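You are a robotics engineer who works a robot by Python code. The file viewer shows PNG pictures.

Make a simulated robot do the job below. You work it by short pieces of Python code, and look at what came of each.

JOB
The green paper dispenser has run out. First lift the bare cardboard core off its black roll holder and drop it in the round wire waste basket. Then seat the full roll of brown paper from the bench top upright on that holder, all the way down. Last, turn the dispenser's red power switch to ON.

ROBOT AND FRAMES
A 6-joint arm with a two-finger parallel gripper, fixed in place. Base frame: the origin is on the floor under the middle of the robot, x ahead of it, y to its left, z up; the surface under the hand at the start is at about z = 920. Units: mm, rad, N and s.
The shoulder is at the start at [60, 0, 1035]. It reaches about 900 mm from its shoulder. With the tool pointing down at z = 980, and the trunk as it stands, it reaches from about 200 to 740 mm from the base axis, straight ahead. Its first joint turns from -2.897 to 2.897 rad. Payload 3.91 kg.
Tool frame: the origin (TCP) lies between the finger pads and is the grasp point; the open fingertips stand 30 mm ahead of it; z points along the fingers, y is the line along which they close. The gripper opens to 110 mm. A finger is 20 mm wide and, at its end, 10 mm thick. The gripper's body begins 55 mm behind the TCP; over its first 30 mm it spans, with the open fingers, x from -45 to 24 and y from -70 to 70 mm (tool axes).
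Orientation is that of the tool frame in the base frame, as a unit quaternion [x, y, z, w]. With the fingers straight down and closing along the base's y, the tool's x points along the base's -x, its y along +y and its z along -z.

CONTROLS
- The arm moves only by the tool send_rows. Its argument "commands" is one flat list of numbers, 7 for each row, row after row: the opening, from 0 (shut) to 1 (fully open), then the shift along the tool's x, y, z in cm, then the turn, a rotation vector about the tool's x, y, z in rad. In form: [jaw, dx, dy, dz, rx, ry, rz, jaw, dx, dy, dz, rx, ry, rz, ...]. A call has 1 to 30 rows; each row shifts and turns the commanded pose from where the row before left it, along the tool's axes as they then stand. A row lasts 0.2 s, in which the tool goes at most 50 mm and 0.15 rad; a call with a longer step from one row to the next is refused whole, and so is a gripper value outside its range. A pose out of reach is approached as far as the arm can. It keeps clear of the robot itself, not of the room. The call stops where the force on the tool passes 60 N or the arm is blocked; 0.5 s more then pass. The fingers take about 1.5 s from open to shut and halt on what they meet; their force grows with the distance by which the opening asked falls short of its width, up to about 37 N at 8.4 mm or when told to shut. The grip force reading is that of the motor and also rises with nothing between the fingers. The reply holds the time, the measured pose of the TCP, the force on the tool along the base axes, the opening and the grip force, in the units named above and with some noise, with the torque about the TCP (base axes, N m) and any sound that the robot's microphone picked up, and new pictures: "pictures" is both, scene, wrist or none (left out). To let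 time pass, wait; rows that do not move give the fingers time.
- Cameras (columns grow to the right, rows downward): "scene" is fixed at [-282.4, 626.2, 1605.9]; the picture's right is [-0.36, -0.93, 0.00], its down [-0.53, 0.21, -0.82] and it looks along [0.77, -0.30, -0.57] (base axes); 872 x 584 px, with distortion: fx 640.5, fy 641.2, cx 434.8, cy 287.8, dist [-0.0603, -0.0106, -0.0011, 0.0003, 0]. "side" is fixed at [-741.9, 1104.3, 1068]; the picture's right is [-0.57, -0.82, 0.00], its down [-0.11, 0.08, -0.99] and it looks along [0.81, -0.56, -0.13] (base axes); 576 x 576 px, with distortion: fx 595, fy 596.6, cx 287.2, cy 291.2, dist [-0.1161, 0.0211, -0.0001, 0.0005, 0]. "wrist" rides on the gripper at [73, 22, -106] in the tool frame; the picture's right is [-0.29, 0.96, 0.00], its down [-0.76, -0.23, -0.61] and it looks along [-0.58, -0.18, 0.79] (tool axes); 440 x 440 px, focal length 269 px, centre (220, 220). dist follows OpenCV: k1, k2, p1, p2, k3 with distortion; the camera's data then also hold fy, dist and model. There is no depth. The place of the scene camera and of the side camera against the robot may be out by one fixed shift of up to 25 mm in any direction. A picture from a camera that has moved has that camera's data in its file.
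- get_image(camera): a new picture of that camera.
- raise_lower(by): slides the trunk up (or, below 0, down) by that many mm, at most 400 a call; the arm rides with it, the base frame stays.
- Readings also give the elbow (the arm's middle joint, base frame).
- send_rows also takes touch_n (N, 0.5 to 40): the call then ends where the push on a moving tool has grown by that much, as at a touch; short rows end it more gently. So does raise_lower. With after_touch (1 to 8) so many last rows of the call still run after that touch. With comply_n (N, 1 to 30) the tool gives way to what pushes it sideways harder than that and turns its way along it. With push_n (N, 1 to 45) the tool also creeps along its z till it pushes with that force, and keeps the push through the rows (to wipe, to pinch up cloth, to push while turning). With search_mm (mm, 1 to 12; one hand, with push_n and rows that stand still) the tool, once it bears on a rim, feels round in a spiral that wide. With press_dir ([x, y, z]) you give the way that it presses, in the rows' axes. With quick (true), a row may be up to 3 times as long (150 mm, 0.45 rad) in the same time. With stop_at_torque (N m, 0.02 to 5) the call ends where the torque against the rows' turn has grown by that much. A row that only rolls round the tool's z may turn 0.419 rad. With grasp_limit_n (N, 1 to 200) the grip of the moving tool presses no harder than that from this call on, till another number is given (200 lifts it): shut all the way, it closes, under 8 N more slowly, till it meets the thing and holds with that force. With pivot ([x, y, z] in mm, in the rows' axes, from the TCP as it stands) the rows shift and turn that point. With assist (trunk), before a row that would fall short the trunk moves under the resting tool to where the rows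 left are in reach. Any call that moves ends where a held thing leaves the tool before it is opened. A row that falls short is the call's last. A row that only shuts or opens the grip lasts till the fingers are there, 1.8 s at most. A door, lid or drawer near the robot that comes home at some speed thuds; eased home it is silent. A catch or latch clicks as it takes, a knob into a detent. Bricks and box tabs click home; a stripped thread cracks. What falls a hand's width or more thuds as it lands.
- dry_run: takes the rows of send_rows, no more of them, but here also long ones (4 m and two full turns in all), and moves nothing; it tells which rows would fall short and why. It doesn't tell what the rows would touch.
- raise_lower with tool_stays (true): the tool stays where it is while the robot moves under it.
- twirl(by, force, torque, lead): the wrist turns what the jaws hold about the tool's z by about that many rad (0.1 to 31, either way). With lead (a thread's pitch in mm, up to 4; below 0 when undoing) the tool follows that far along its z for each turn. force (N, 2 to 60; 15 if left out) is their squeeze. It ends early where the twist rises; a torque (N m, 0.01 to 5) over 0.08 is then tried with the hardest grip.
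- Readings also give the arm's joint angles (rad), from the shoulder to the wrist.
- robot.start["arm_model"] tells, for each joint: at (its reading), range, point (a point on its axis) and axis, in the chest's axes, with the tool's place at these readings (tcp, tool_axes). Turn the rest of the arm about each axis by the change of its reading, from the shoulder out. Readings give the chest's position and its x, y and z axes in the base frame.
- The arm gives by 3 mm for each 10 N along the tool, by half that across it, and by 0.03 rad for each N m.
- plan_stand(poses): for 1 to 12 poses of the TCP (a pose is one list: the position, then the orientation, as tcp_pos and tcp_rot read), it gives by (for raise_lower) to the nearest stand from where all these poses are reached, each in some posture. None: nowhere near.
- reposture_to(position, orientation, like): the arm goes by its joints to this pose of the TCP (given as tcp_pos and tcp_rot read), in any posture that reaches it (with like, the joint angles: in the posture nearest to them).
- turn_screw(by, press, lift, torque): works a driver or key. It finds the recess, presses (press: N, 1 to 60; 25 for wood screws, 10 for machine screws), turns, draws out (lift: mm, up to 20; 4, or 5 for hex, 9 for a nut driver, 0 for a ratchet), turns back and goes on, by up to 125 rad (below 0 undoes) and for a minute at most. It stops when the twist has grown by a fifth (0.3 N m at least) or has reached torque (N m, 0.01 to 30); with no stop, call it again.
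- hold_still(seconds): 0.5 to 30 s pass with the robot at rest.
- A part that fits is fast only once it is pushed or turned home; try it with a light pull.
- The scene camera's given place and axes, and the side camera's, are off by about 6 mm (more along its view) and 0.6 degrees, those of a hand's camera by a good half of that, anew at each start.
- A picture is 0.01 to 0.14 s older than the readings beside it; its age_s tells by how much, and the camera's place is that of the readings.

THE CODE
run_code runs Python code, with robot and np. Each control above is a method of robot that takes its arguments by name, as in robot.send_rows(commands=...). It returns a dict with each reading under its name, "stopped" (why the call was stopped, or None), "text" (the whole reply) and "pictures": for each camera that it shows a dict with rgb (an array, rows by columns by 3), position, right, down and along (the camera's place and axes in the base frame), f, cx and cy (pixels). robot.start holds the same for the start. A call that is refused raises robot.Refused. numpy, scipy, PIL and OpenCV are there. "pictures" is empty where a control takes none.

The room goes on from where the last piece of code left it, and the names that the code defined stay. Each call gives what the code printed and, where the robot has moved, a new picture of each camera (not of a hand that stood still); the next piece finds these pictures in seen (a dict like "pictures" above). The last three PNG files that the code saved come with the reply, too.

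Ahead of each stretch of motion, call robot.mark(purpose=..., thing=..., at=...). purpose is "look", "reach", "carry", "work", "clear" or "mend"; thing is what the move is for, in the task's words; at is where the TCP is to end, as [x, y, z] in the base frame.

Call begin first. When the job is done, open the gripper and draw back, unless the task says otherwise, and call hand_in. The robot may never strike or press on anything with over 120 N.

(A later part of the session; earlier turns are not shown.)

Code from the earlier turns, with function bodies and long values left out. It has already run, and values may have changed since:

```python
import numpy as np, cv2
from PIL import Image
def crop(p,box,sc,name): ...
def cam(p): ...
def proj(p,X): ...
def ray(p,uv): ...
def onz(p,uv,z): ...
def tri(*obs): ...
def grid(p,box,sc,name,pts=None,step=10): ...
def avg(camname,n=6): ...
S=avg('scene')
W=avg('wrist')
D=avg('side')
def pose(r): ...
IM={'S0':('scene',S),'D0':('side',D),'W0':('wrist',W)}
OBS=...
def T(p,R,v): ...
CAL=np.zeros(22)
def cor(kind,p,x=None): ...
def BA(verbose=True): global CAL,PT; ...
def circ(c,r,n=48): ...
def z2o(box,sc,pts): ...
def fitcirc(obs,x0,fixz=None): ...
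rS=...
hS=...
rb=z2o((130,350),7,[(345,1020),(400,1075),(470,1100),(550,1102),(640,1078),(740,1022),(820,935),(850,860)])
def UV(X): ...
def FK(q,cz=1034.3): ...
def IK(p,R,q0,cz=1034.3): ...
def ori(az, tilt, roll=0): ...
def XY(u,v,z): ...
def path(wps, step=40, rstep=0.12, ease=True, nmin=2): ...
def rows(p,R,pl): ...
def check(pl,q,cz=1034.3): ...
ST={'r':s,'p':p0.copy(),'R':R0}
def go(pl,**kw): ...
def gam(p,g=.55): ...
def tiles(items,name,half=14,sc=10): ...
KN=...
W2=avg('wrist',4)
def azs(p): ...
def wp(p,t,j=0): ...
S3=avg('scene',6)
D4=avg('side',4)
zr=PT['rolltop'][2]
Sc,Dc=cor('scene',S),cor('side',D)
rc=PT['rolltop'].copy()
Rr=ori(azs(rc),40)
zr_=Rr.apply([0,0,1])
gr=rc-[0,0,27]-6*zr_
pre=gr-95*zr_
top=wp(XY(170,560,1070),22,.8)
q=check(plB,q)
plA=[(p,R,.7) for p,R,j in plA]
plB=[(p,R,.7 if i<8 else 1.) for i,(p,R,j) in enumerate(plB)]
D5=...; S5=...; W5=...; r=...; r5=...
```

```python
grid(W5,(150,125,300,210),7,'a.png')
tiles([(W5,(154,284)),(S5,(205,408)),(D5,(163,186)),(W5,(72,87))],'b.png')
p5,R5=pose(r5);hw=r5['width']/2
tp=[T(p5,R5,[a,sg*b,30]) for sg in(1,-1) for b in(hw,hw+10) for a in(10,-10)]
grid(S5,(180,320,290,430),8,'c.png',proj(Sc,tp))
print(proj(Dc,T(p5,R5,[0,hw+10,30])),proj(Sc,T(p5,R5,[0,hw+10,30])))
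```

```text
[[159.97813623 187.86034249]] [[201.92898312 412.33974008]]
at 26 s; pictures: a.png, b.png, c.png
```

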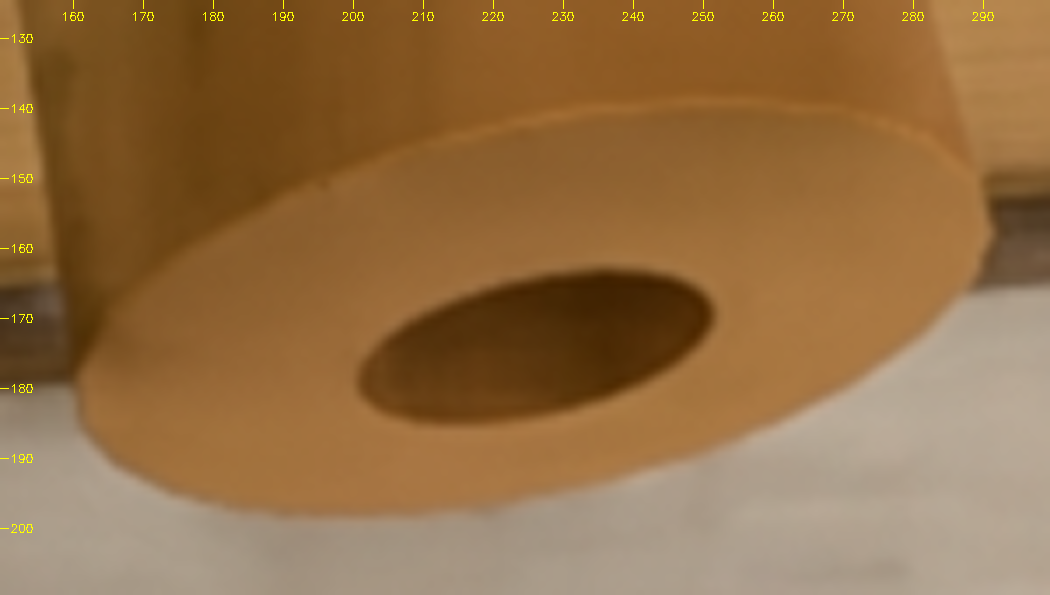

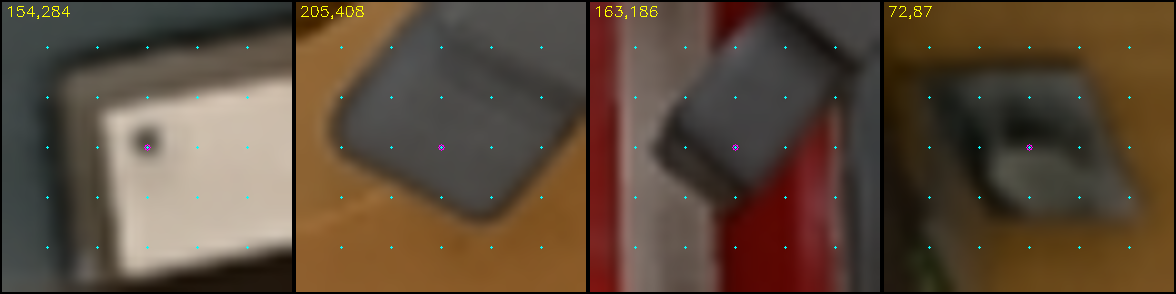

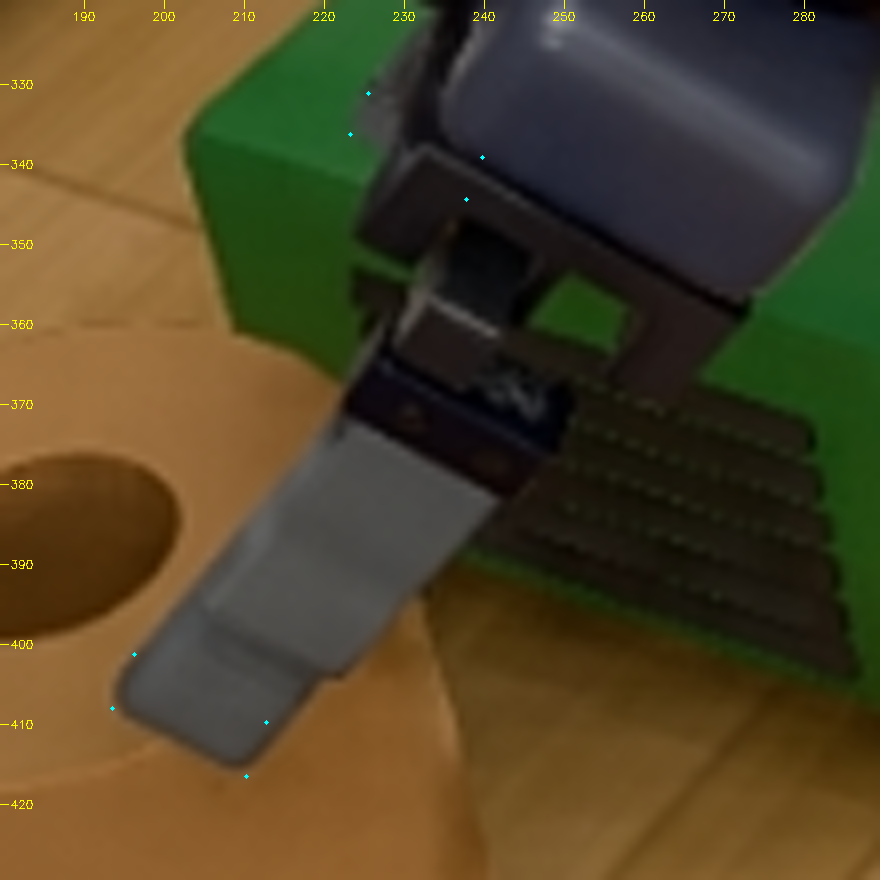

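```python
IM['W5']=('wrist',W5)
hW=z2o((150,125),7,[(357,380),(390,332),(460,293),(540,273),(620,267),(690,283),(714,316),(680,362),(600,402),(520,420),(450,424),(380,410)])
rW=z2o((150,125),7,[(76,385),(110,310),(200,235),(330,175),(480,125),(640,99),(780,98),(900,120),(975,175),(993,235),(950,312),(850,385),(700,452),(520,502),(350,517),(200,500),(110,460)])
W5c=cor('wrist',W5)
c_=fitcirc([(W5c,hW)],[333,711,1060,20],fixz=1060)[0];uvc=proj(W5c,[c_[0],c_[1],1060])[0];print(c_,uvc)
c_=fitcirc([(Sc,hS)],[333,711,1060,20],fixz=1060)[0];uvs=proj(Sc,[c_[0],c_[1],1060])[0];print(c_,uvs)
OBS['rolltop']['W5']=tuple(uvc);OBS['rolltop']['S0']=tuple(uvs)
OBS['pscrew']['W5']=(153.9,283.3);OBS['pcorner']['W5']=(149.3,280.3)
KN+=[('S0',T(p5,R5,[0,hw+10,30]),(201.3,412.2),1.),('D0',T(p5,R5,[0,hw+10,30]),(160,187.5),1.)]
BA(False);print(CAL.round(4))
Sc,Dc,W5c=cor('scene',S),cor('side',D),cor('wrist',W5)
for n in('rolltop','trayR','trayL','trayN','trayLi','trayRi','gFL','plate1'):print(n,PT[n].round(1),[ (k,round(float(np.linalg.norm(proj(cor(*IM[k]),PT[n])[0]-uv)),1)) for k,uv in OBS[n].items()])
fr=fitcirc([(Sc,rS),(W5c,rW)],[333,711,1060,50]);print(fr)
print(fitcirc([(Sc,hS),(W5c,hW)],[333,711,1060,20])[0])
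print('in tool',R5.inv().apply(fr[0][:3]-p5))
# finger inner faces as seen by the wrist camera, on the planes x=+-10
for uv,x in[((320.3,149.5),10),((322.7,181.5),-10),((126.7,202.7),10),((141.5,226.3),-10)]:
    c,v=ray(W5c,uv);c=R5.inv().apply(c-p5);v=R5.inv().apply(v);print((c+v*(x-c[0])/v[0]).round(1))
```

```text
[ 336.6  715.9 1060.    20.3] [226.11405402 174.8447818 ]
[ 333.6  710.9 1060.    19.9] [184.84453017 387.62599909]
[  1.7275   0.8629 -22.2629  -0.1593   0.6569   2.883    0.0074   0.0096  -0.0031   0.1444   0.0492  -0.8931   0.0006   0.0021  -0.0004  -1.55    -4.6203
  -1.0734  -0.0005  -0.0037  -0.0061  -2.2676]
rolltop [ 333.4  710.8 1061.4] [('S0', 0.8), ('D0', 0.5), ('W5', 0.7)]
trayR [ 537.6  452.6 1016.8] [('S0', 0.3), ('D0', 0.1), ('W1', 1.9), ('W2', 0.9)]
trayL [ 535.9  624.5 1018.1] [('S0', 0.1), ('W1', 1.1), ('W2', 0.6)]
trayN [ 450.8  537.3 1017.6] [('S0', 0.2), ('D0', 0.4)]
trayLi [ 535.7  614.1 1018.7] [('S0', 0.1), ('W1', 1.7), ('W2', 0.9)]
trayRi [ 537.6  461.9 1017.7] [('S0', 0.1), ('W1', 0.0)]
gFL [433.8 203.8 902.7] [('S0', 0.5), ('W0', 0.4)]
plate1 [338.6 160.8 917.8] [('S0', 0.5), ('W0', 0.4), ('D0', 0.4)]
(array([ 332.2,  710.9, 1061.6,   49.4]), array([ 0. , -0.1, -1. , -0.5, -0.4, -0.5,  0.3,  0.4, -0.1, -0.6,  0.2,  0.7,  0.5,  0. ,  0.5,  0.5,  0.4, -0.1, -0. , -0.3, -0.5, -0.4, -0.6, -0.3,  0. ,
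        0. ,  0.1,  0.7,  0.6,  0.5,  0.6,  0. ]))
[ 331.9  710.4 1062.1   19.7]
in tool [-18.43577831   0.25864576  79.02370012]
[10.  54.8 21.9]
[-10.   55.   23.6]
[ 10.  -53.1  22.5]
[-10.  -54.8  25.5]
at 26 s; pictures: none, as the robot has not moved
```

```python
rc=np.array([332.5,710.8,1061.5])
gr=rc-[0,0,27]-5*zr_
robot.mark(purpose="reach",thing="full roll of brown paper",at=gr.tolist())
gcmd=gr+[.6,.3,0]
pl=path([(ST['p'],Rr,1),(gcmd,Rr,1)],step=24)
r=go(pl,touch_n=None,pictures='none') if False else go(pl+[(gcmd,Rr,0)],grasp_limit_n=34,pictures='none')
r6=r;W6=avg('wrist',4);S6=avg('scene',4);D6=avg('side',4)
```

```text
t: 28.8
tcp_pos: [330.4, 708.3, 1038.3]
tcp_rot: [-0.533, 0.775, 0.192, 0.281]
wrist_force: [1.9, 0.3, 0.6]
torque: [0.02, 0.06, -0.06]
width: 96.4
grip_force: 37.2
joint angles: [-1.208, 1.007, 0.0, 0.646, -0.007, 0.792, 0.007]
elbow: [163.6, 272.6, 1254.9]
joints allow a turn about the tool's z of: [2.967, -2.967]
trunk travel left (down, up): [-475.0, 115.0]
chest position: [-0.3, 1.5, 1034.7]
chest axes: [[1.0, 0.0, -0.0004], [0.0, 1.0, -0.0019], [0.0004, 0.0019, 1.0]]
dev [-1.5  0.2 -0. ] [-0.004 -0.    -0.   ]
at 29 s; pictures: scene, wrist, side
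```

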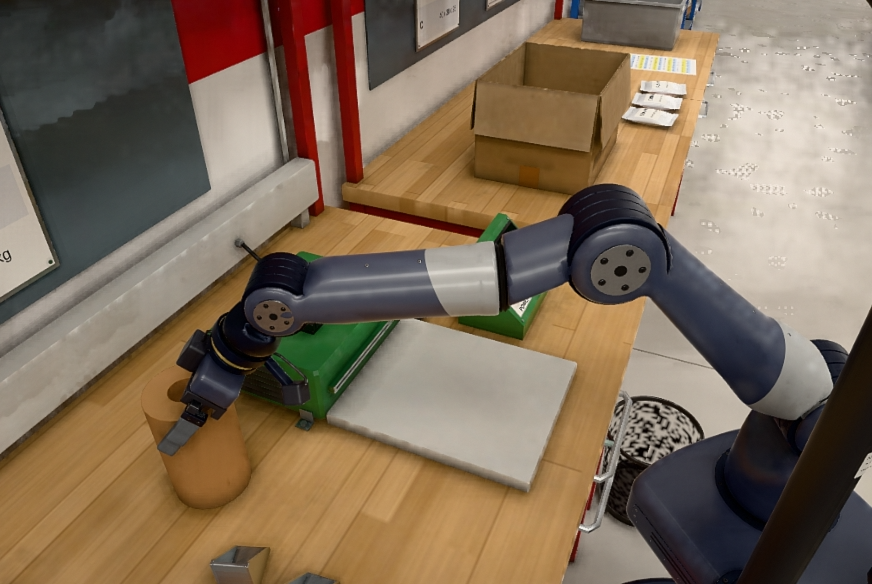

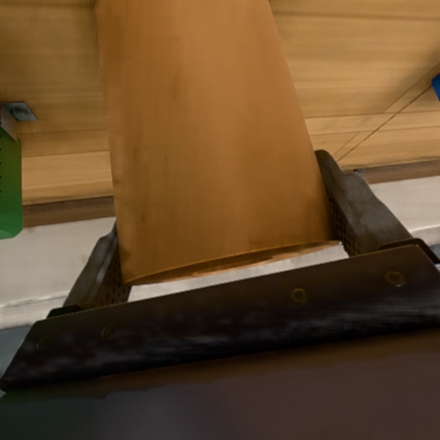

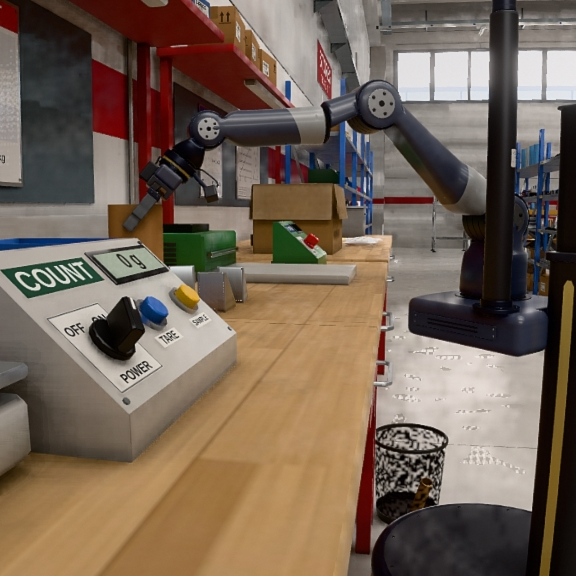

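```python
p6,R6=pose(r6)
for uv in[(203,336),(316,374),(402,278),(300,251)]:print(UV(onz(Sc,uv,1002)))
tc=(PT['trayR']+PT['trayL']+PT['trayRi']+PT['trayLi'])/4;print(tc)
TC=np.array([onz(Sc,uv,1017.6) for uv in[(242.8,304.9),(289.5,264.1),(354.2,280.5),(313.3,325.3)]]);print(TC.round(1),TC.mean(0))
# roll's bottom centre in the tool frame
print(fitcirc([(Sc,rb)],[335,706,904,50],fixz=902.7)[0])
rb_t=R6.inv().apply(np.array([331.8,710.8,902.7])-p6);print(rb_t)
Rt=ori(azs(tc),40)
hov=np.array([tc[0],tc[1],1030])-Rt.apply(rb_t)
wps=[(ST['p'],Rr,0),(ST['p']+XY(-5,3,45),Rr,0),wp(XY(712,-232,1150),40),wp(XY(735,-125,1184),40),(hov,Rt,0)]
pl=path(wps,step=32,rstep=.08);print(len(pl));q=check(pl,r['joint angles'])
print([UV(p+R.apply(rb_t)).tolist() for p,R,j in pl])
print(robot.dry_run(commands=rows(ST['p'],ST['R'],pl))['text'])
```

```text
[ 843. -131. 1002.]
[ 650. -132. 1002.]
[ 645.  116. 1002.]
[ 844.  121. 1002.]
[ 536.69189355  538.2899778  1017.79907283]
[[ 536.6  624.7 1017.6]
 [ 622.3  538.7 1017.6]
 [ 537.4  452.7 1017.6]
 [ 449.7  536.5 1017.6]] [ 536.512846    538.17335141 1017.6       ]
[331.  711.  904.   48.8]
[ 84.5886803   -0.14713619 106.02029766]
14
[ 331.  708. 1049.] uv [ 735. -266. 1049.] q [-1.21  1.01  0.61 -0.    0.82  0.  ] err 0.0 wrist [ 614. -213. 1206.] j 0.0
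[ 331.  705. 1071.] uv [ 732. -265. 1071.] q [-1.2   0.99  0.58 -0.    0.87  0.  ] err 0.0 wrist [ 612. -211. 1228.] j 0.0
[ 331.  697. 1101.] uv [ 727. -259. 1101.] q [-1.2   0.96  0.56  0.    0.93 -0.  ] err 0.0 wrist [ 607. -206. 1258.] j 0.0
[ 334.  684. 1128.] uv [ 720. -247. 1128.] q [-1.19  0.91  0.56  0.    0.97 -0.  ] err 0.0 wrist [ 599. -195. 1285.] j 0.0
[ 340.  666. 1152.] uv [ 711. -230. 1152.] q [-1.17  0.85  0.59 -0.    1.    0.  ] err 0.0 wrist [ 589. -180. 1309.] j 0.0
[ 360.  648. 1167.] uv [ 713. -204. 1167.] q [-1.14  0.82  0.6  -0.    1.02  0.  ] err 0.0 wrist [ 589. -158. 1324.] j 0.0
[ 385.  634. 1176.] uv [ 721. -176. 1176.] q [-1.1   0.82  0.58 -0.    1.05  0.  ] err 0.0 wrist [ 595. -135. 1333.] j 0.0
[ 412.  620. 1182.] uv [ 730. -147. 1182.] q [-1.06  0.82  0.56 -0.    1.07  0.  ] err 0.0 wrist [ 602. -112. 1339.] j 0.0
[ 438.  604. 1184.] uv [ 737. -117. 1184.] q [-1.01  0.82  0.55 -0.    1.07  0.  ] err 0.0 wrist [ 608.  -88. 1341.] j 0.0
[ 463.  586. 1183.] uv [ 742.  -87. 1183.] q [-0.97  0.82  0.56 -0.    1.06  0.  ] err 0.0 wrist [ 613.  -63. 1340.] j 0.0
[ 488.  569. 1180.] uv [ 748.  -57. 1180.] q [-0.93  0.82  0.57 -0.    1.06  0.  ] err 0.0 wrist [ 617.  -39. 1337.] j 0.0
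[ 513.  552. 1174.] uv [ 753.  -28. 1174.] q [-0.88  0.82  0.58 -0.    1.04  0.  ] err 0.0 wrist [ 621.  -15. 1331.] j 0.0
[ 529.  540. 1168.] uv [ 756.   -8. 1168.] q [-0.86  0.83  0.59 -0.    1.03  0.  ] err 0.0 wrist [ 624.    1. 1325.] j 0.0
[ 534.  536. 1166.] uv [ 757.   -1. 1166.] q [-0.85  0.83  0.59 -0.    1.02  0.  ] err 0.0 wrist [ 625.    7. 1323.] j 0.0
[[738.0, -267.0, 913.0], [735.0, -266.0, 936.0], [730.0, -260.0, 965.0], [723.0, -248.0, 993.0], [714.0, -231.0, 1016.0], [716.0, -205.0, 1031.0], [724.0, -177.0, 1041.0], [733.0, -148.0, 1047.0], [740.0, -118.0, 1048.0], [746.0, -88.0, 1047.0], [751.0, -57.0, 1044.0], [756.0, -28.0, 1038.0], [759.0, -8.0, 1033.0], [760.0, -1.0, 1030.0]]
every row is in reach
at 29 s; pictures: scene, wrist, side
```

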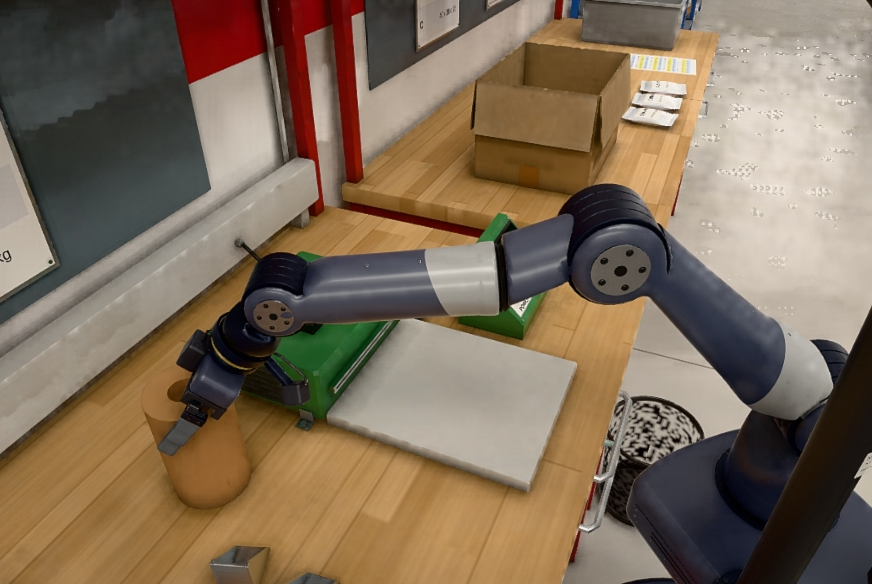

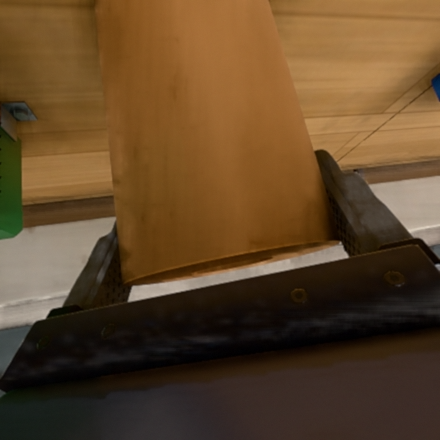

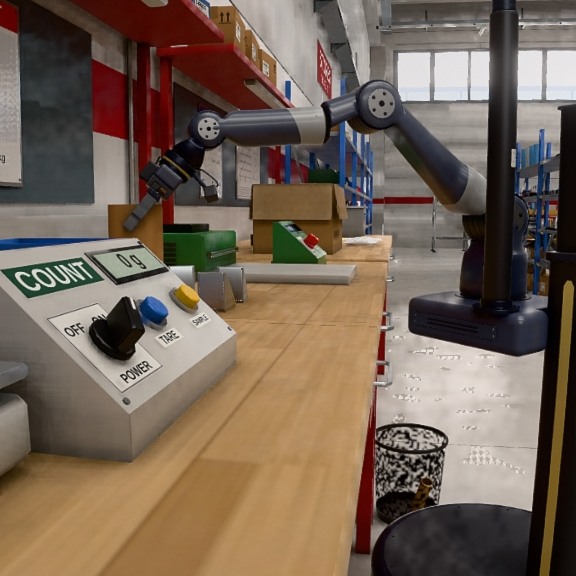

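```python
hov=np.array([tc[0],tc[1],1035])-Rt.apply(rb_t)
wps=[(ST['p'],Rr,0),(ST['p']+XY(-5,3,45),Rr,0),wp(XY(712,-234,1153),40),wp(XY(735,-125,1187),40),(hov,Rt,0)]
pl=path(wps,step=30,rstep=.08)
robot.mark(purpose="carry",thing="full roll of brown paper onto the black roll holder",at=(hov-[0,0,29]).tolist())
r=go(pl,pictures='none')
r7=r;W7=avg('wrist',4);S7=avg('scene',6);D7=avg('side',6);p7,R7=pose(r7)
b=T(p7,R7,rb_t);print(b,tc)
grid(gam(S7,.7),(225,170,385,345),6,'a.png',proj(Sc,circ(b,49)))
grid(gam(D7,.7),(140,130,240,245),9,'b.png',proj(Dc,circ(b,49,12)))
grid(gam(W7,.7),(0,0,440,300),2.5,'c.png',step=20)
```

```text
t: 33.0
tcp_pos: [530.2, 536.0, 1173.5]
tcp_rot: [-0.387, 0.856, 0.14, 0.313]
wrist_force: [-0.1, 0.1, -8.1]
torque: [-0.04, 0.01, 0.01]
width: 96.4
grip_force: 36.4
joint angles: [-0.848, 0.806, 0.0, 0.607, -0.003, 1.026, 0.0]
elbow: [219.9, 179.1, 1308.1]
joints allow a turn about the tool's z of: [2.967, -2.967]
trunk travel left (down, up): [-475.0, 115.0]
chest position: [1.3, 2.6, 1034.9]
chest axes: [[1.0, 0.0, -0.0011], [0.0, 1.0, -0.0019], [0.0011, 0.0019, 1.0]]
dev [-4.2  0.1  2.9] [-0.    -0.003  0.002]
[ 532.95014997  538.36778196 1037.91828927] [ 536.69189355  538.2899778  1017.79907283]
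at 33 s; pictures: scene, wrist, side, a.png, b.png, c.png
```

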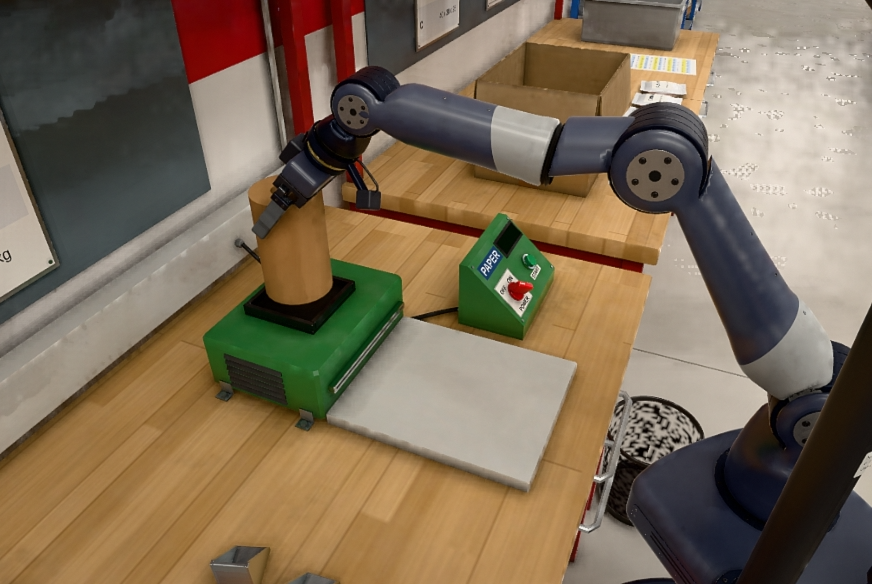

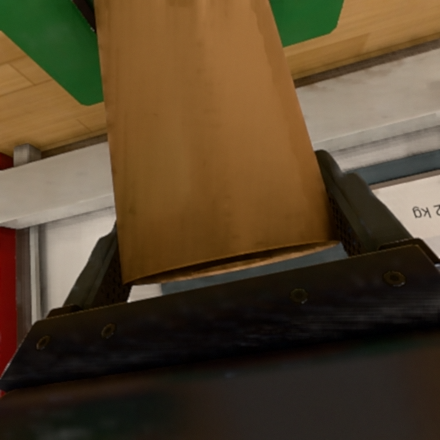

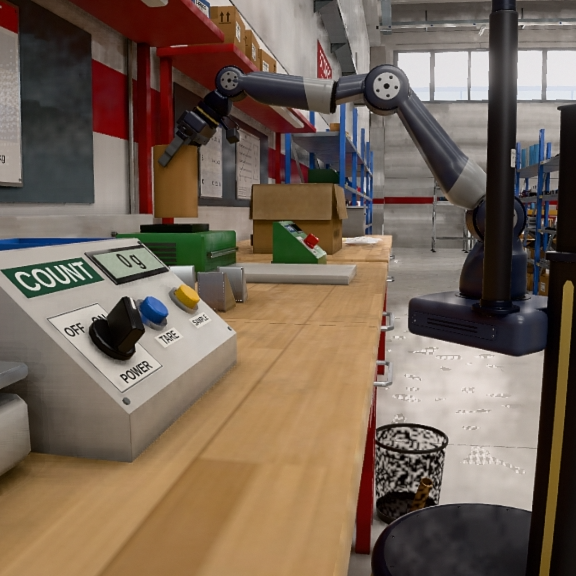

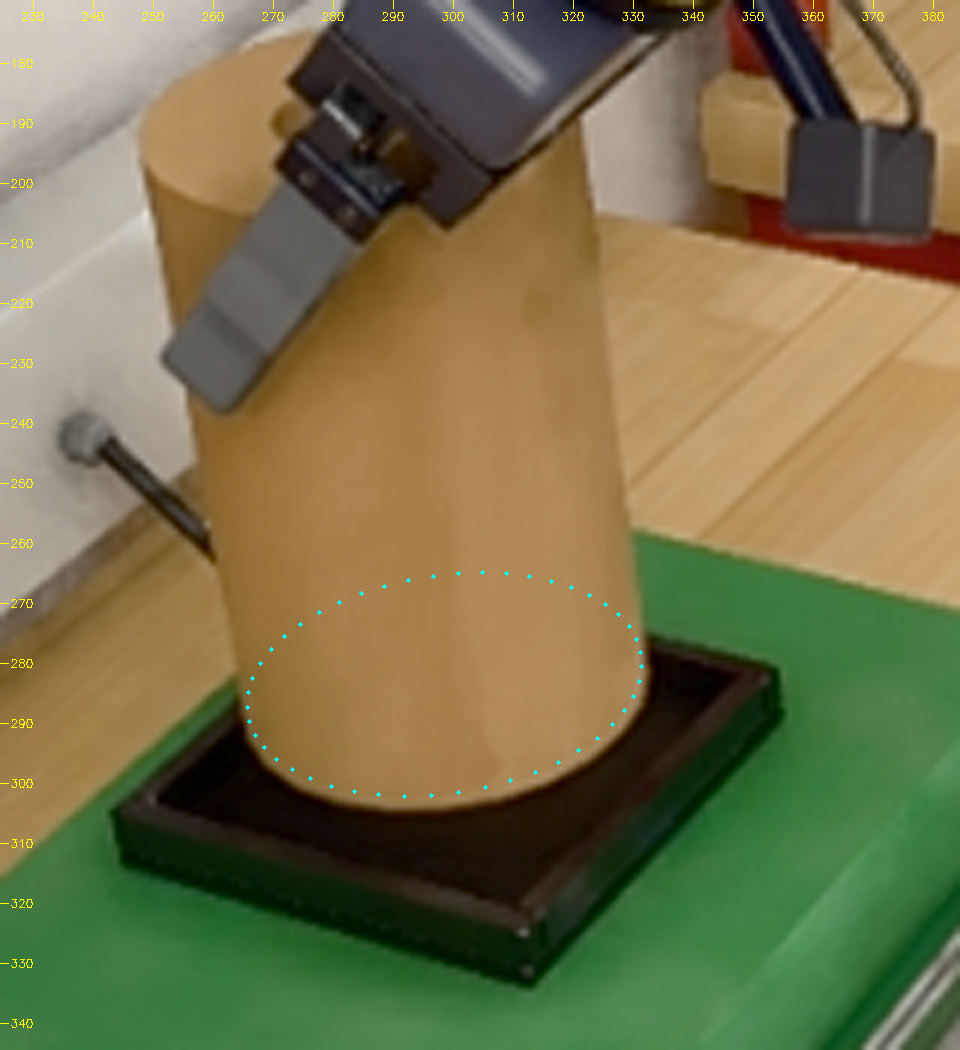

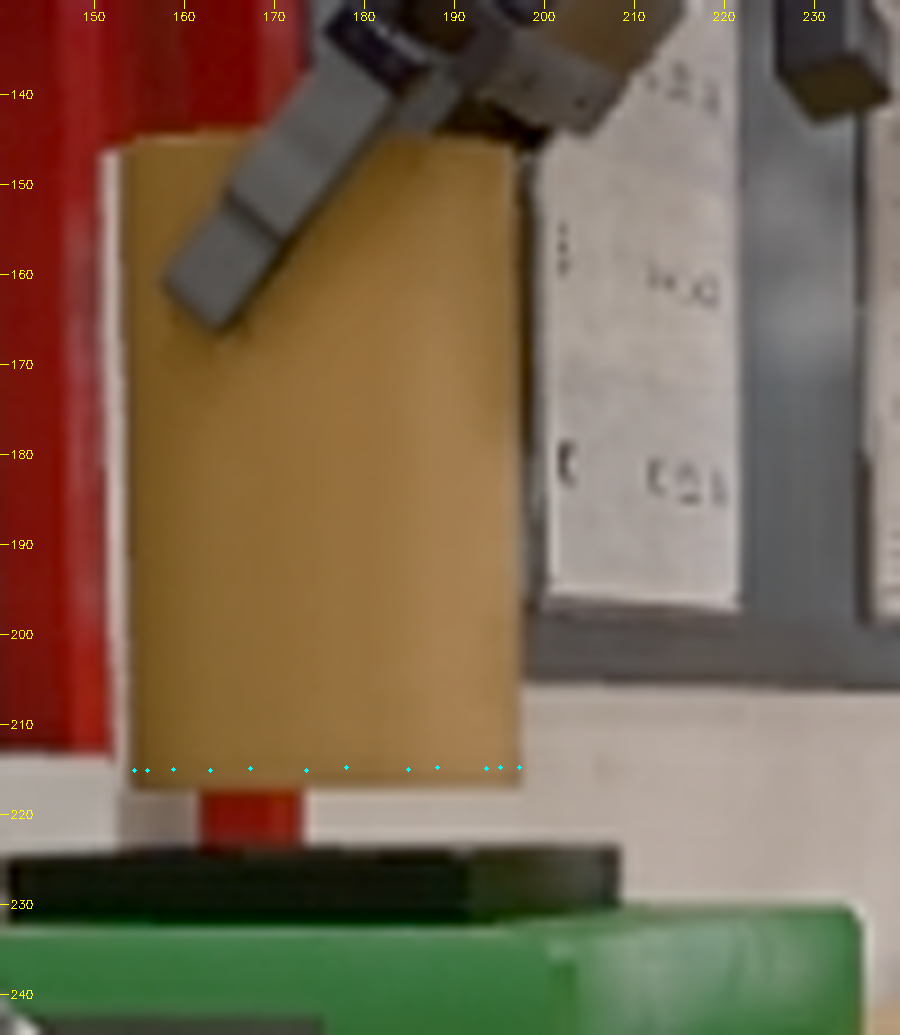

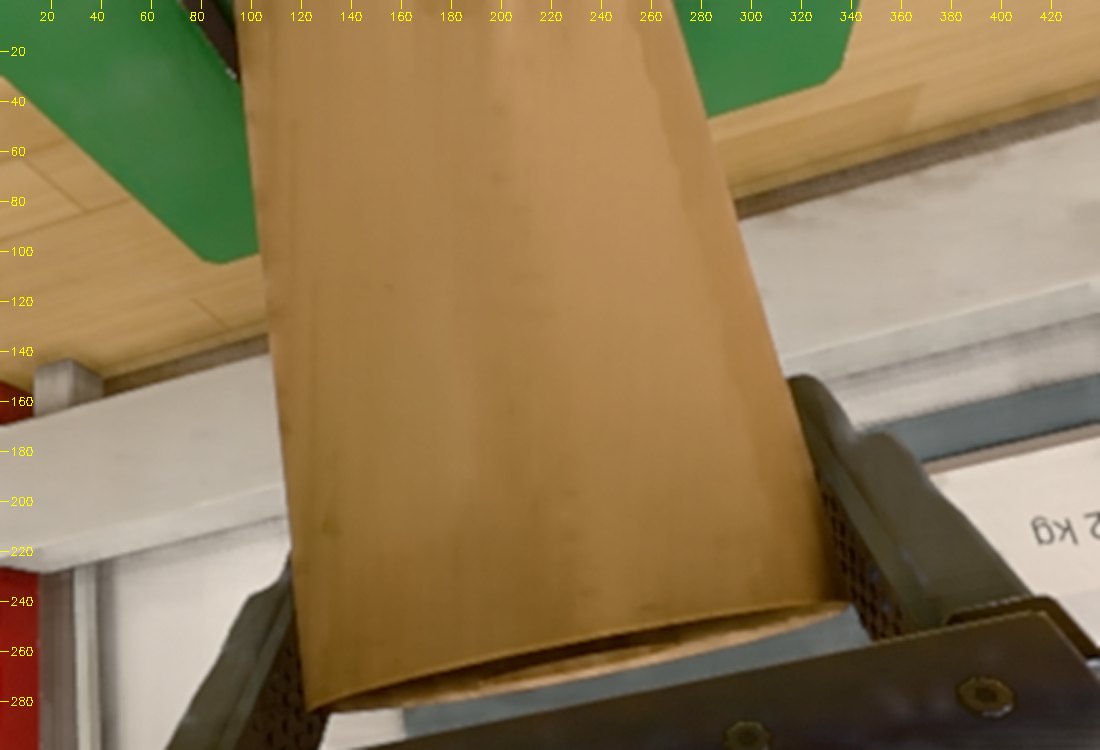

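```python
from scipy.ndimage import map_coordinates
def edge_fit(p,pc,c,r,angs,span=4):
    g=p['rgb'][...,0].astype(float);out=[]
    for a in angs:
        d=np.array([np.cos(a),np.sin(a),0]);u0=proj(pc,c+r*d)[0]
        t=proj(pc,c+r*np.array([np.cos(a+.02),np.sin(a+.02),0]))[0]-u0;n=np.array([t[1],-t[0]]);n/=np.linalg.norm(n)
        ss=np.arange(-span,span+.01,.1);v=map_coordinates(g,[u0[1]+ss*n[1],u0[0]+ss*n[0]],order=3)
        dv=np.abs(np.gradient(v));k=np.argmax(dv);out.append(u0+ss[k]*n)
    return np.array(out)
eb=edge_fit(S7,Sc,np.array([533,538,1033.]),49.3,np.radians(np.arange(100,255,8)))
for z in(1031,1032.5,1034):print(z,fitcirc([(Sc,eb)],[533,538,z,49],fixz=z)[0])
g=D7['rgb'].astype(float)
def prof_edge(v,off): dv=np.abs(np.diff(v));k=np.argmax(dv);k0=max(k-1,0);w=dv[k0:k+2];return off+.5+(np.arange(k0,k0+len(w))*w).sum()/w.sum()
yb=prof_edge(g[212:221,176:195,2].mean(1),212);yt=prof_edge(g[220:229,176:195,2].mean(1),220)
xl=prof_edge(g[214:217,150:158,2].mean(0),150);xr=prof_edge(g[209:216,193:202,2].mean(0),193)
tl=prof_edge(g[226:231,136:145,1].mean(0),136);tr=prof_edge(g[225:229,204:213,0].mean(0),204)
print('bottom row',yb,'tray row',yt,'roll cols',xl,xr,(xl+xr)/2,'tray cols',tl,tr)
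print('tray corners in side',proj(Dc,TC).round(1),'centre',proj(Dc,tc).round(1))
for z in(1031,1032.5,1034):
    c=fitcirc([(Sc,eb)],[533,538,z,49],fixz=z)[0];print(z,proj(Dc,[c[0],c[1],z]).round(2),'off uv',(UV(10*(np.r_[c[:2],0]-np.r_[TC.mean(0)[:2],0]))/10)[:2])
```

```text
1031 [ 538.2  537.8 1031.    50.1]
1032.5 [ 536.   538.  1032.5   50. ]
1034 [ 533.8  538.2 1034.    49.9]
bottom row 217.20181818181817 tray row 223.39801375095493 roll cols 153.79285714285714 197.49561403508773 175.64423558897244 tray cols 139.68732782369145 208.55805243445693
tray corners in side [[139.8 224.5]
 [160.8 223.3]
 [208.4 223.2]
 [192.5 224.4]] centre [[175.4 223.7]]
1031 [[175.23 217.93]] off uv [0.9 1.5]
1032.5 [[175.53 217.29]] off uv [-0.5 -0.2]
1034 [[175.82 216.64]] off uv [-1.9 -1.9]
at 33 s; pictures: none, as the robot has not moved
```

```python
pA=ST['p'].copy()
pl=[(pA+XY(.5,0,-dz),Rt,0) for dz in(5,10,15,19,22,25,27,29,31,33,35)]
r=go(pl,touch_n=7,pictures='none')
r8=r;p8,R8=pose(r);print('down by',p7-p8)
S8=avg('scene',4);D8=avg('side',4)
grid(gam(S8,.7),(225,170,385,345),6,'a.png')
grid(gam(D8,.7),(130,130,240,245),8,'b.png')
```

```text
t: 35.6
tcp_pos: [531.4, 536.5, 1145.0]
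tcp_rot: [-0.387, 0.856, 0.139, 0.313]
wrist_force: [0.2, -0.2, -5.5]
torque: [-0.04, 0.04, 0.01]
width: 96.4
grip_force: 37.4
joint angles: [-0.85, 0.806, 0.0, 0.689, -0.005, 0.946, 0.003]
elbow: [221.7, 183.6, 1308.6]
joints allow a turn about the tool's z of: [2.967, -2.967]
trunk travel left (down, up): [-475.0, 115.0]
chest position: [1.3, 2.5, 1034.9]
chest axes: [[1.0, 0.0, -0.001], [0.0, 1.0, -0.0019], [0.001, 0.0019, 1.0]]
stopped in row 10: the force on the tool changed by as much as was asked; the commanded pose now lies on the row's line, as far along as the tool got
dev [-3.3  0.3  9.4] [-0.002 -0.004  0.002]
down by [-1.2 -0.5 28.5]
at 36 s; pictures: scene, wrist, side, a.png, b.png
```

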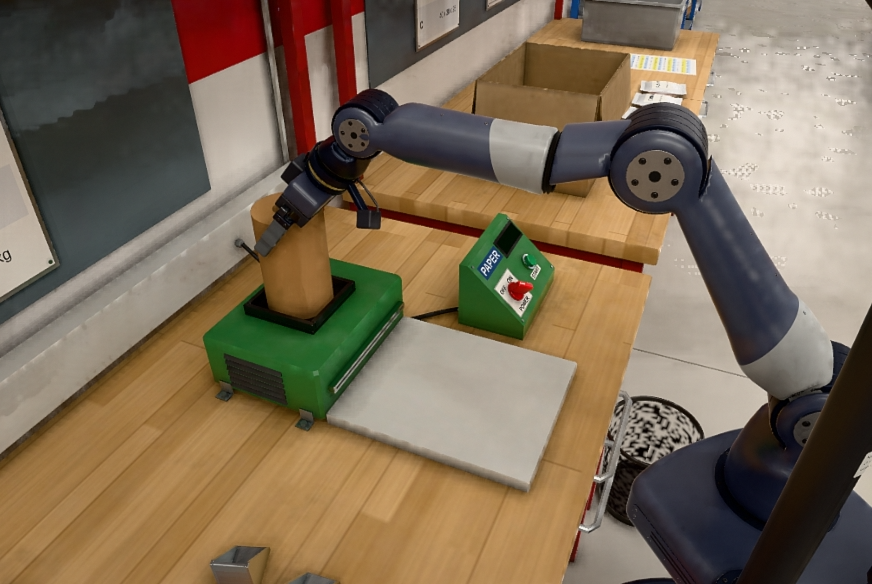

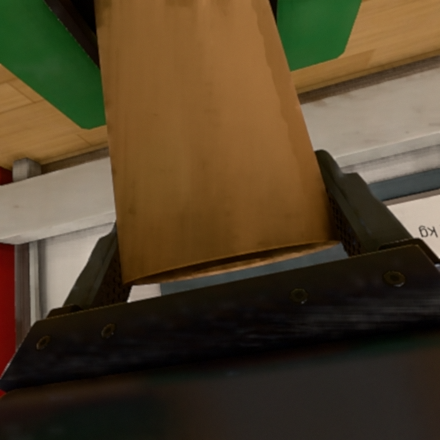

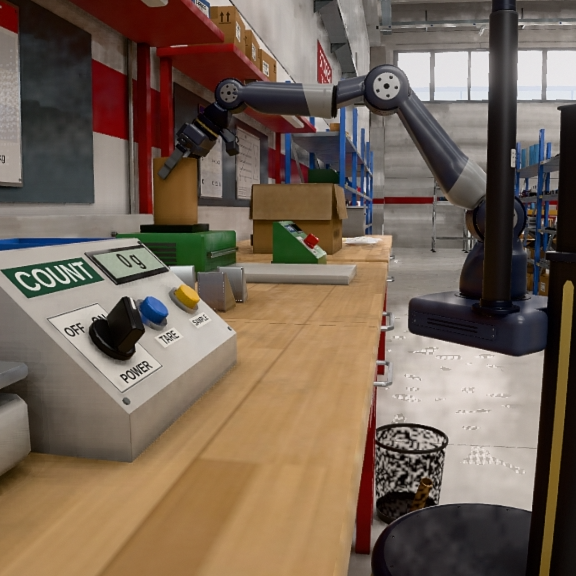

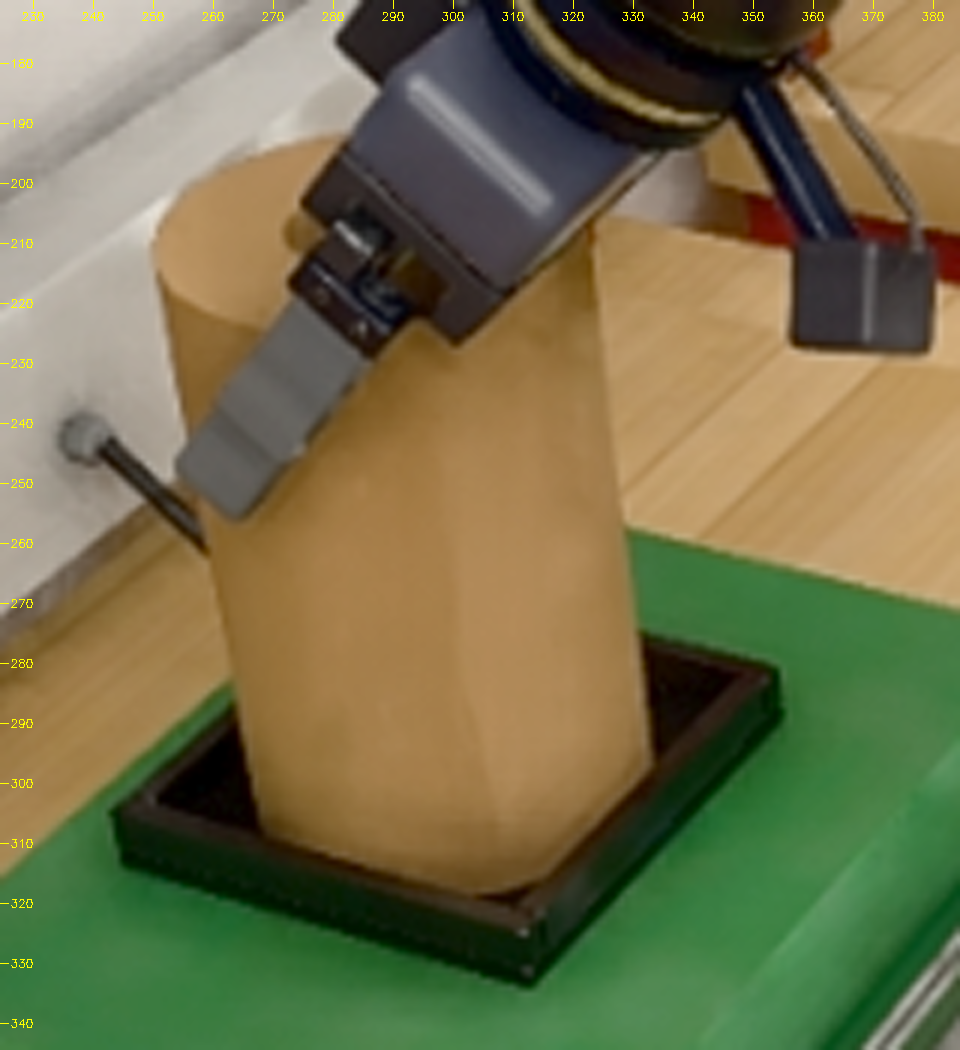

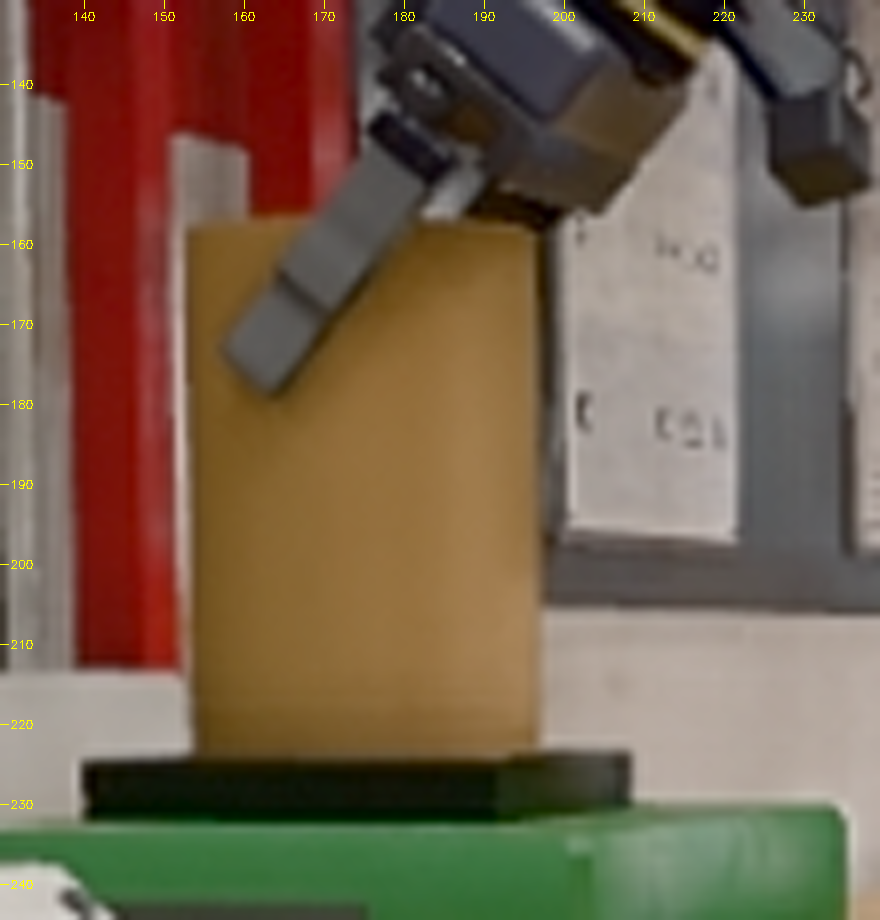

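```python
names=['lTL','lTR','lBR','lBL','sTL','sBL','sBR','fTL','fBL','fBR','pTL','pBL']
Q=np.array([PT[n] for n in names]);m=Q.mean(0);nn=np.linalg.svd(Q-m)[2][2];nn*=np.sign(nn[2])
print('normal',nn,'tilt',np.degrees(np.arccos(nn[2])),'az',np.degrees(np.arctan2(-nn[1],-nn[0])),((Q-m)@nn).round(1))
ex=np.cross([0,0,1],nn);ex/=np.linalg.norm(ex);ey=np.cross(nn,ex)
lc=np.mean([PT[n] for n in names[:4]],0);print(ex,ey,lc)
def PL(X): d=np.array(X)-lc;return np.array([d@ex,d@ey,d@nn]).round(1)
for n in names:print(n,PL(PT[n]))
def rect(pc,h,half=45,sc=6):
    a=np.arange(-half,half,1/sc);A,B=np.meshgrid(a,-a)
    uv=proj(pc,(lc+A[...,None]*ex+B[...,None]*ey+h*nn).reshape(-1,3)).reshape(*A.shape,2).astype(np.float32)
    im=cv2.remap(pc['rgb'],uv[...,0],uv[...,1],cv2.INTER_CUBIC)
    for i in range(-40,41,10):
        for j in range(-40,41,10): cv2.circle(im,(int((i+half)*sc),int((half-j)*sc)),2 if (i or j) else 4,(0,200,255),-1)
    return im
Wc=cor('wrist',W)
Image.fromarray(np.vstack([np.hstack([rect(Wc,h),rect(Sc,h)]) for h in(0,25)])).save('a.png')
grid(D,(60,280,180,400),7,'b.png')
```

```text
normal [-0.47148389 -0.46324865  0.75040231] tilt 41.37476051907765 az 44.49522240735013 [ 0.5 -0.8  0.8  0.2  0.3  1.   2.3  0.4 -1.6 -2.1 -0.5 -0.4]
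[ 0.70084979 -0.71330889  0.        ] [0.53526864 0.5259193  0.66098137] [488.23065868 196.41289395 961.0394867 ]
lTL [-33.1  32.8   0.3]
lTR [34.7 32.5 -1. ]
lBR [ 31.4 -32.4   0.6]
lBL [-33.  -32.9   0.1]
sTL [-34.8  82.2   0.1]
sBL [-35.2 -37.9   0.8]
sBR [135.1 -35.6   2.1]
fTL [-42.7  89.4   0.2]
fBL [-41.6 -45.6  -1.8]
fBR [145.4 -44.5  -2.3]
pTL [-29.4  74.5  -0.7]
pBL [-29.7  49.7  -0.6]
at 36 s; pictures: a.png, b.png
```

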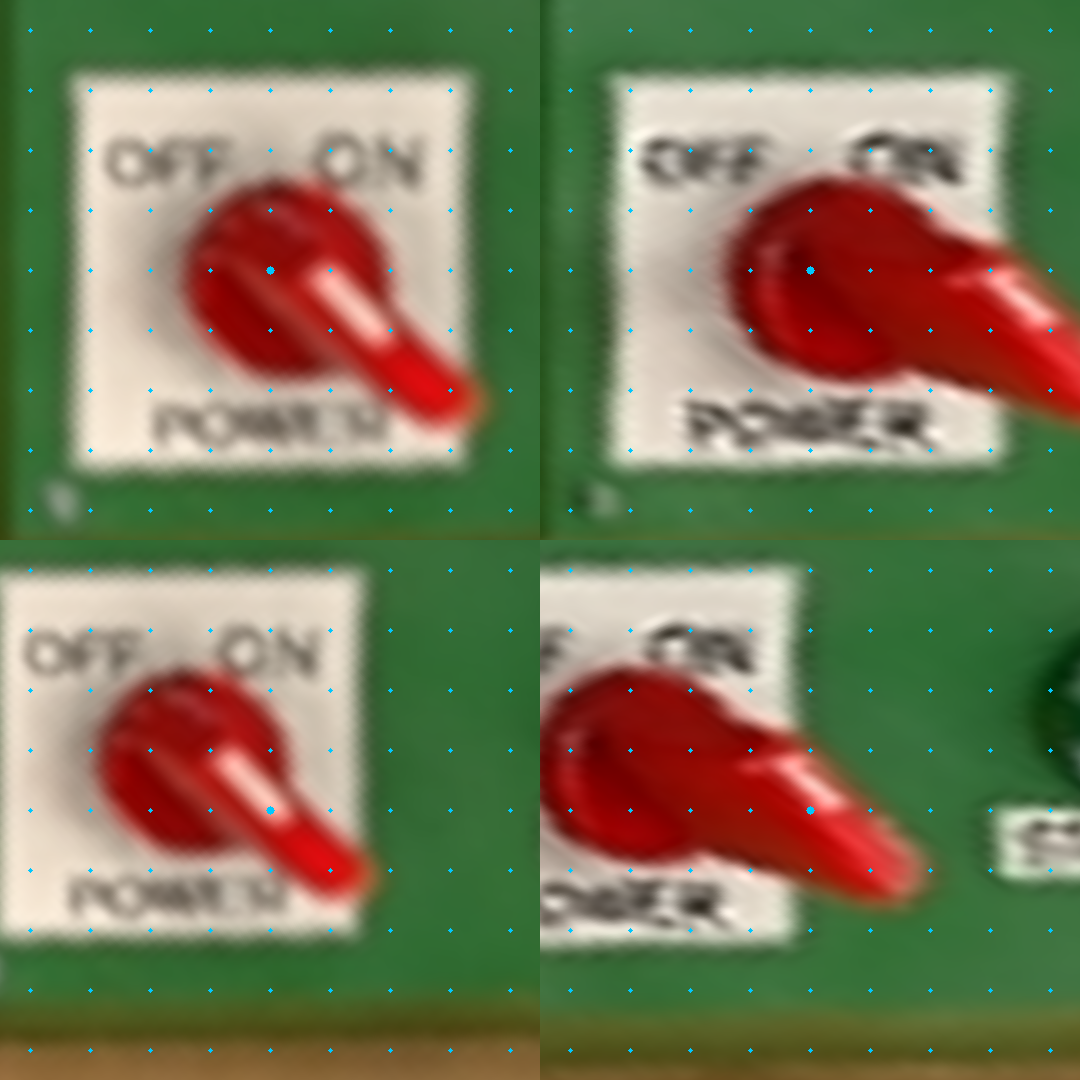

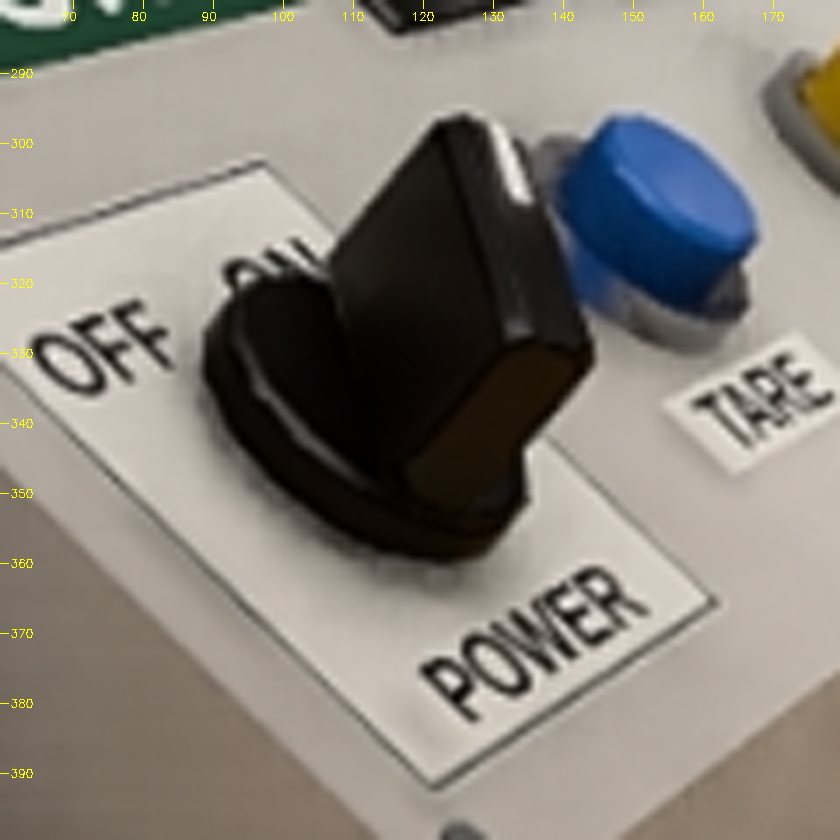

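```python
tiltp=np.degrees(np.arccos(nn[2]));azp=np.degrees(np.arctan2(-nn[1],-nn[0]))
Rs0=ori(azp,tiltp,-45);Rs1=ori(azp,tiltp,45)
gs=lc+40*nn;pres=lc+90*nn
zt_=Rt.apply([0,0,1])
pS=ST['p'].copy();RS=ST['R']
def mk(cz=1034.3):
    wps=[(pS,RS,1),(pS-45*zt_,RS,1),(pS-85*zt_+XY(-8,3,-4),RS,1),(XY(560,110,1170),ori(42,38,-18),1),(lc+150*nn+XY(10,-22,0),ori(azp,tiltp-1,-40),.4),(pres,Rs0,.4)]
    pl=path(wps,step=40,rstep=.11)
    return [(p,R,1. if i<5 else .4) for i,(p,R,j) in enumerate(pl)]
pl=mk();print(len(pl));q=check(pl,r['joint angles'])
tn=[(gs,ori(azp,tiltp,a),0) for a in(-45,0,45)]
q=check(tn,q)
print(robot.dry_run(commands=rows(pS,RS,pl+tn))['text'])
```

```text
16
[ 526.  531. 1155.] uv [ 748.   -3. 1155.] q [-0.85  0.79  0.69 -0.01  0.96  0.01] err 0.0 wrist [ 616.    4. 1312.] j 1.0
[ 514.  517. 1177.] uv [ 729.   -2. 1177.] q [-0.85  0.73  0.73 -0.01  0.98  0.01] err 0.0 wrist [ 597.    5. 1334.] j 1.0
[ 495.  496. 1203.] uv [ 701.   -0. 1203.] q [-0.85  0.64  0.8  -0.01  1.    0.01] err 0.0 wrist [ 569.    7. 1360.] j 1.0
[ 486.  460. 1204.] uv [ 669.   19. 1204.] q [-0.82  0.53  0.95  0.01  0.96 -0.04] err 0.0 wrist [ 538.   25. 1361.] j 1.0
[ 483.  422. 1198.] uv [ 640.   43. 1198.] q [-0.78  0.45  1.09  0.02  0.92 -0.12] err 0.0 wrist [ 510.   45. 1356.] j 1.0
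[ 480.  385. 1189.] uv [ 612.   68. 1189.] q [-0.73  0.38  1.2   0.03  0.89 -0.22] err 0.0 wrist [ 484.   66. 1349.] j 0.4
[ 478.  348. 1179.] uv [ 584.   92. 1179.] q [-0.68  0.32  1.32  0.05  0.85 -0.34] err 0.0 wrist [ 457.   86. 1340.] j 0.4
[ 472.  311. 1168.] uv [ 554.  114. 1168.] q [-0.62  0.25  1.43  0.09  0.81 -0.48] err 0.0 wrist [ 428.  107. 1329.] j 0.4
[ 463.  276. 1156.] uv [ 523.  132. 1156.] q [-0.56  0.18  1.54  0.16  0.77 -0.64] err 0.0 wrist [ 396.  126. 1317.] j 0.4
[ 450.  242. 1144.] uv [ 490.  147. 1144.] q [-0.49  0.11  1.65  0.24  0.73 -0.83] err 0.0 wrist [ 362.  141. 1304.] j 0.4
[ 437.  209. 1129.] uv [ 457.  161. 1129.] q [-0.41  0.05  1.76  0.33  0.7  -1.03] err 0.0 wrist [ 328.  156. 1289.] j 0.4
[ 423.  178. 1112.] uv [ 425.  173. 1112.] q [-0.32  0.    1.87  0.44  0.68 -1.28] err 0.0 wrist [ 295.  169. 1270.] j 0.4
[ 411.  153. 1086.] uv [ 398.  182. 1086.] q [-0.24 -0.02  1.98  0.58  0.64 -1.57] err 0.0 wrist [ 266.  180. 1243.] j 0.4
[ 421.  150. 1053.] uv [ 404.  192. 1053.] q [-0.21  0.07  2.02  0.74  0.55 -1.85] err 0.0 wrist [ 270.  191. 1208.] j 0.4
[ 439.  153. 1035.] uv [ 419.  202. 1035.] q [-0.21  0.15  2.    0.83  0.5  -1.99] err 0.0 wrist [ 283.  201. 1189.] j 0.4
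[ 446.  155. 1029.] uv [ 425.  206. 1029.] q [-0.21  0.18  1.99  0.87  0.49 -2.04] err 0.0 wrist [ 289.  205. 1182.] j 0.4
[469. 178. 991.] uv [458. 206. 991.] q [-0.26  0.33  1.96  1.05  0.38 -2.2 ] err 0.0 wrist [ 322.  205. 1145.] j 0
[469. 178. 991.] uv [458. 206. 991.] q [-0.26  0.33  1.96  1.05  0.38 -1.42] err 0.0 wrist [ 322.  205. 1145.] j 0
[469. 178. 991.] uv [458. 206. 991.] q [-0.26  0.33  1.96  1.05  0.38 -0.63] err 0.0 wrist [ 322.  205. 1145.] j 0
every row is in reach
at 36 s; pictures: scene, wrist, side
```

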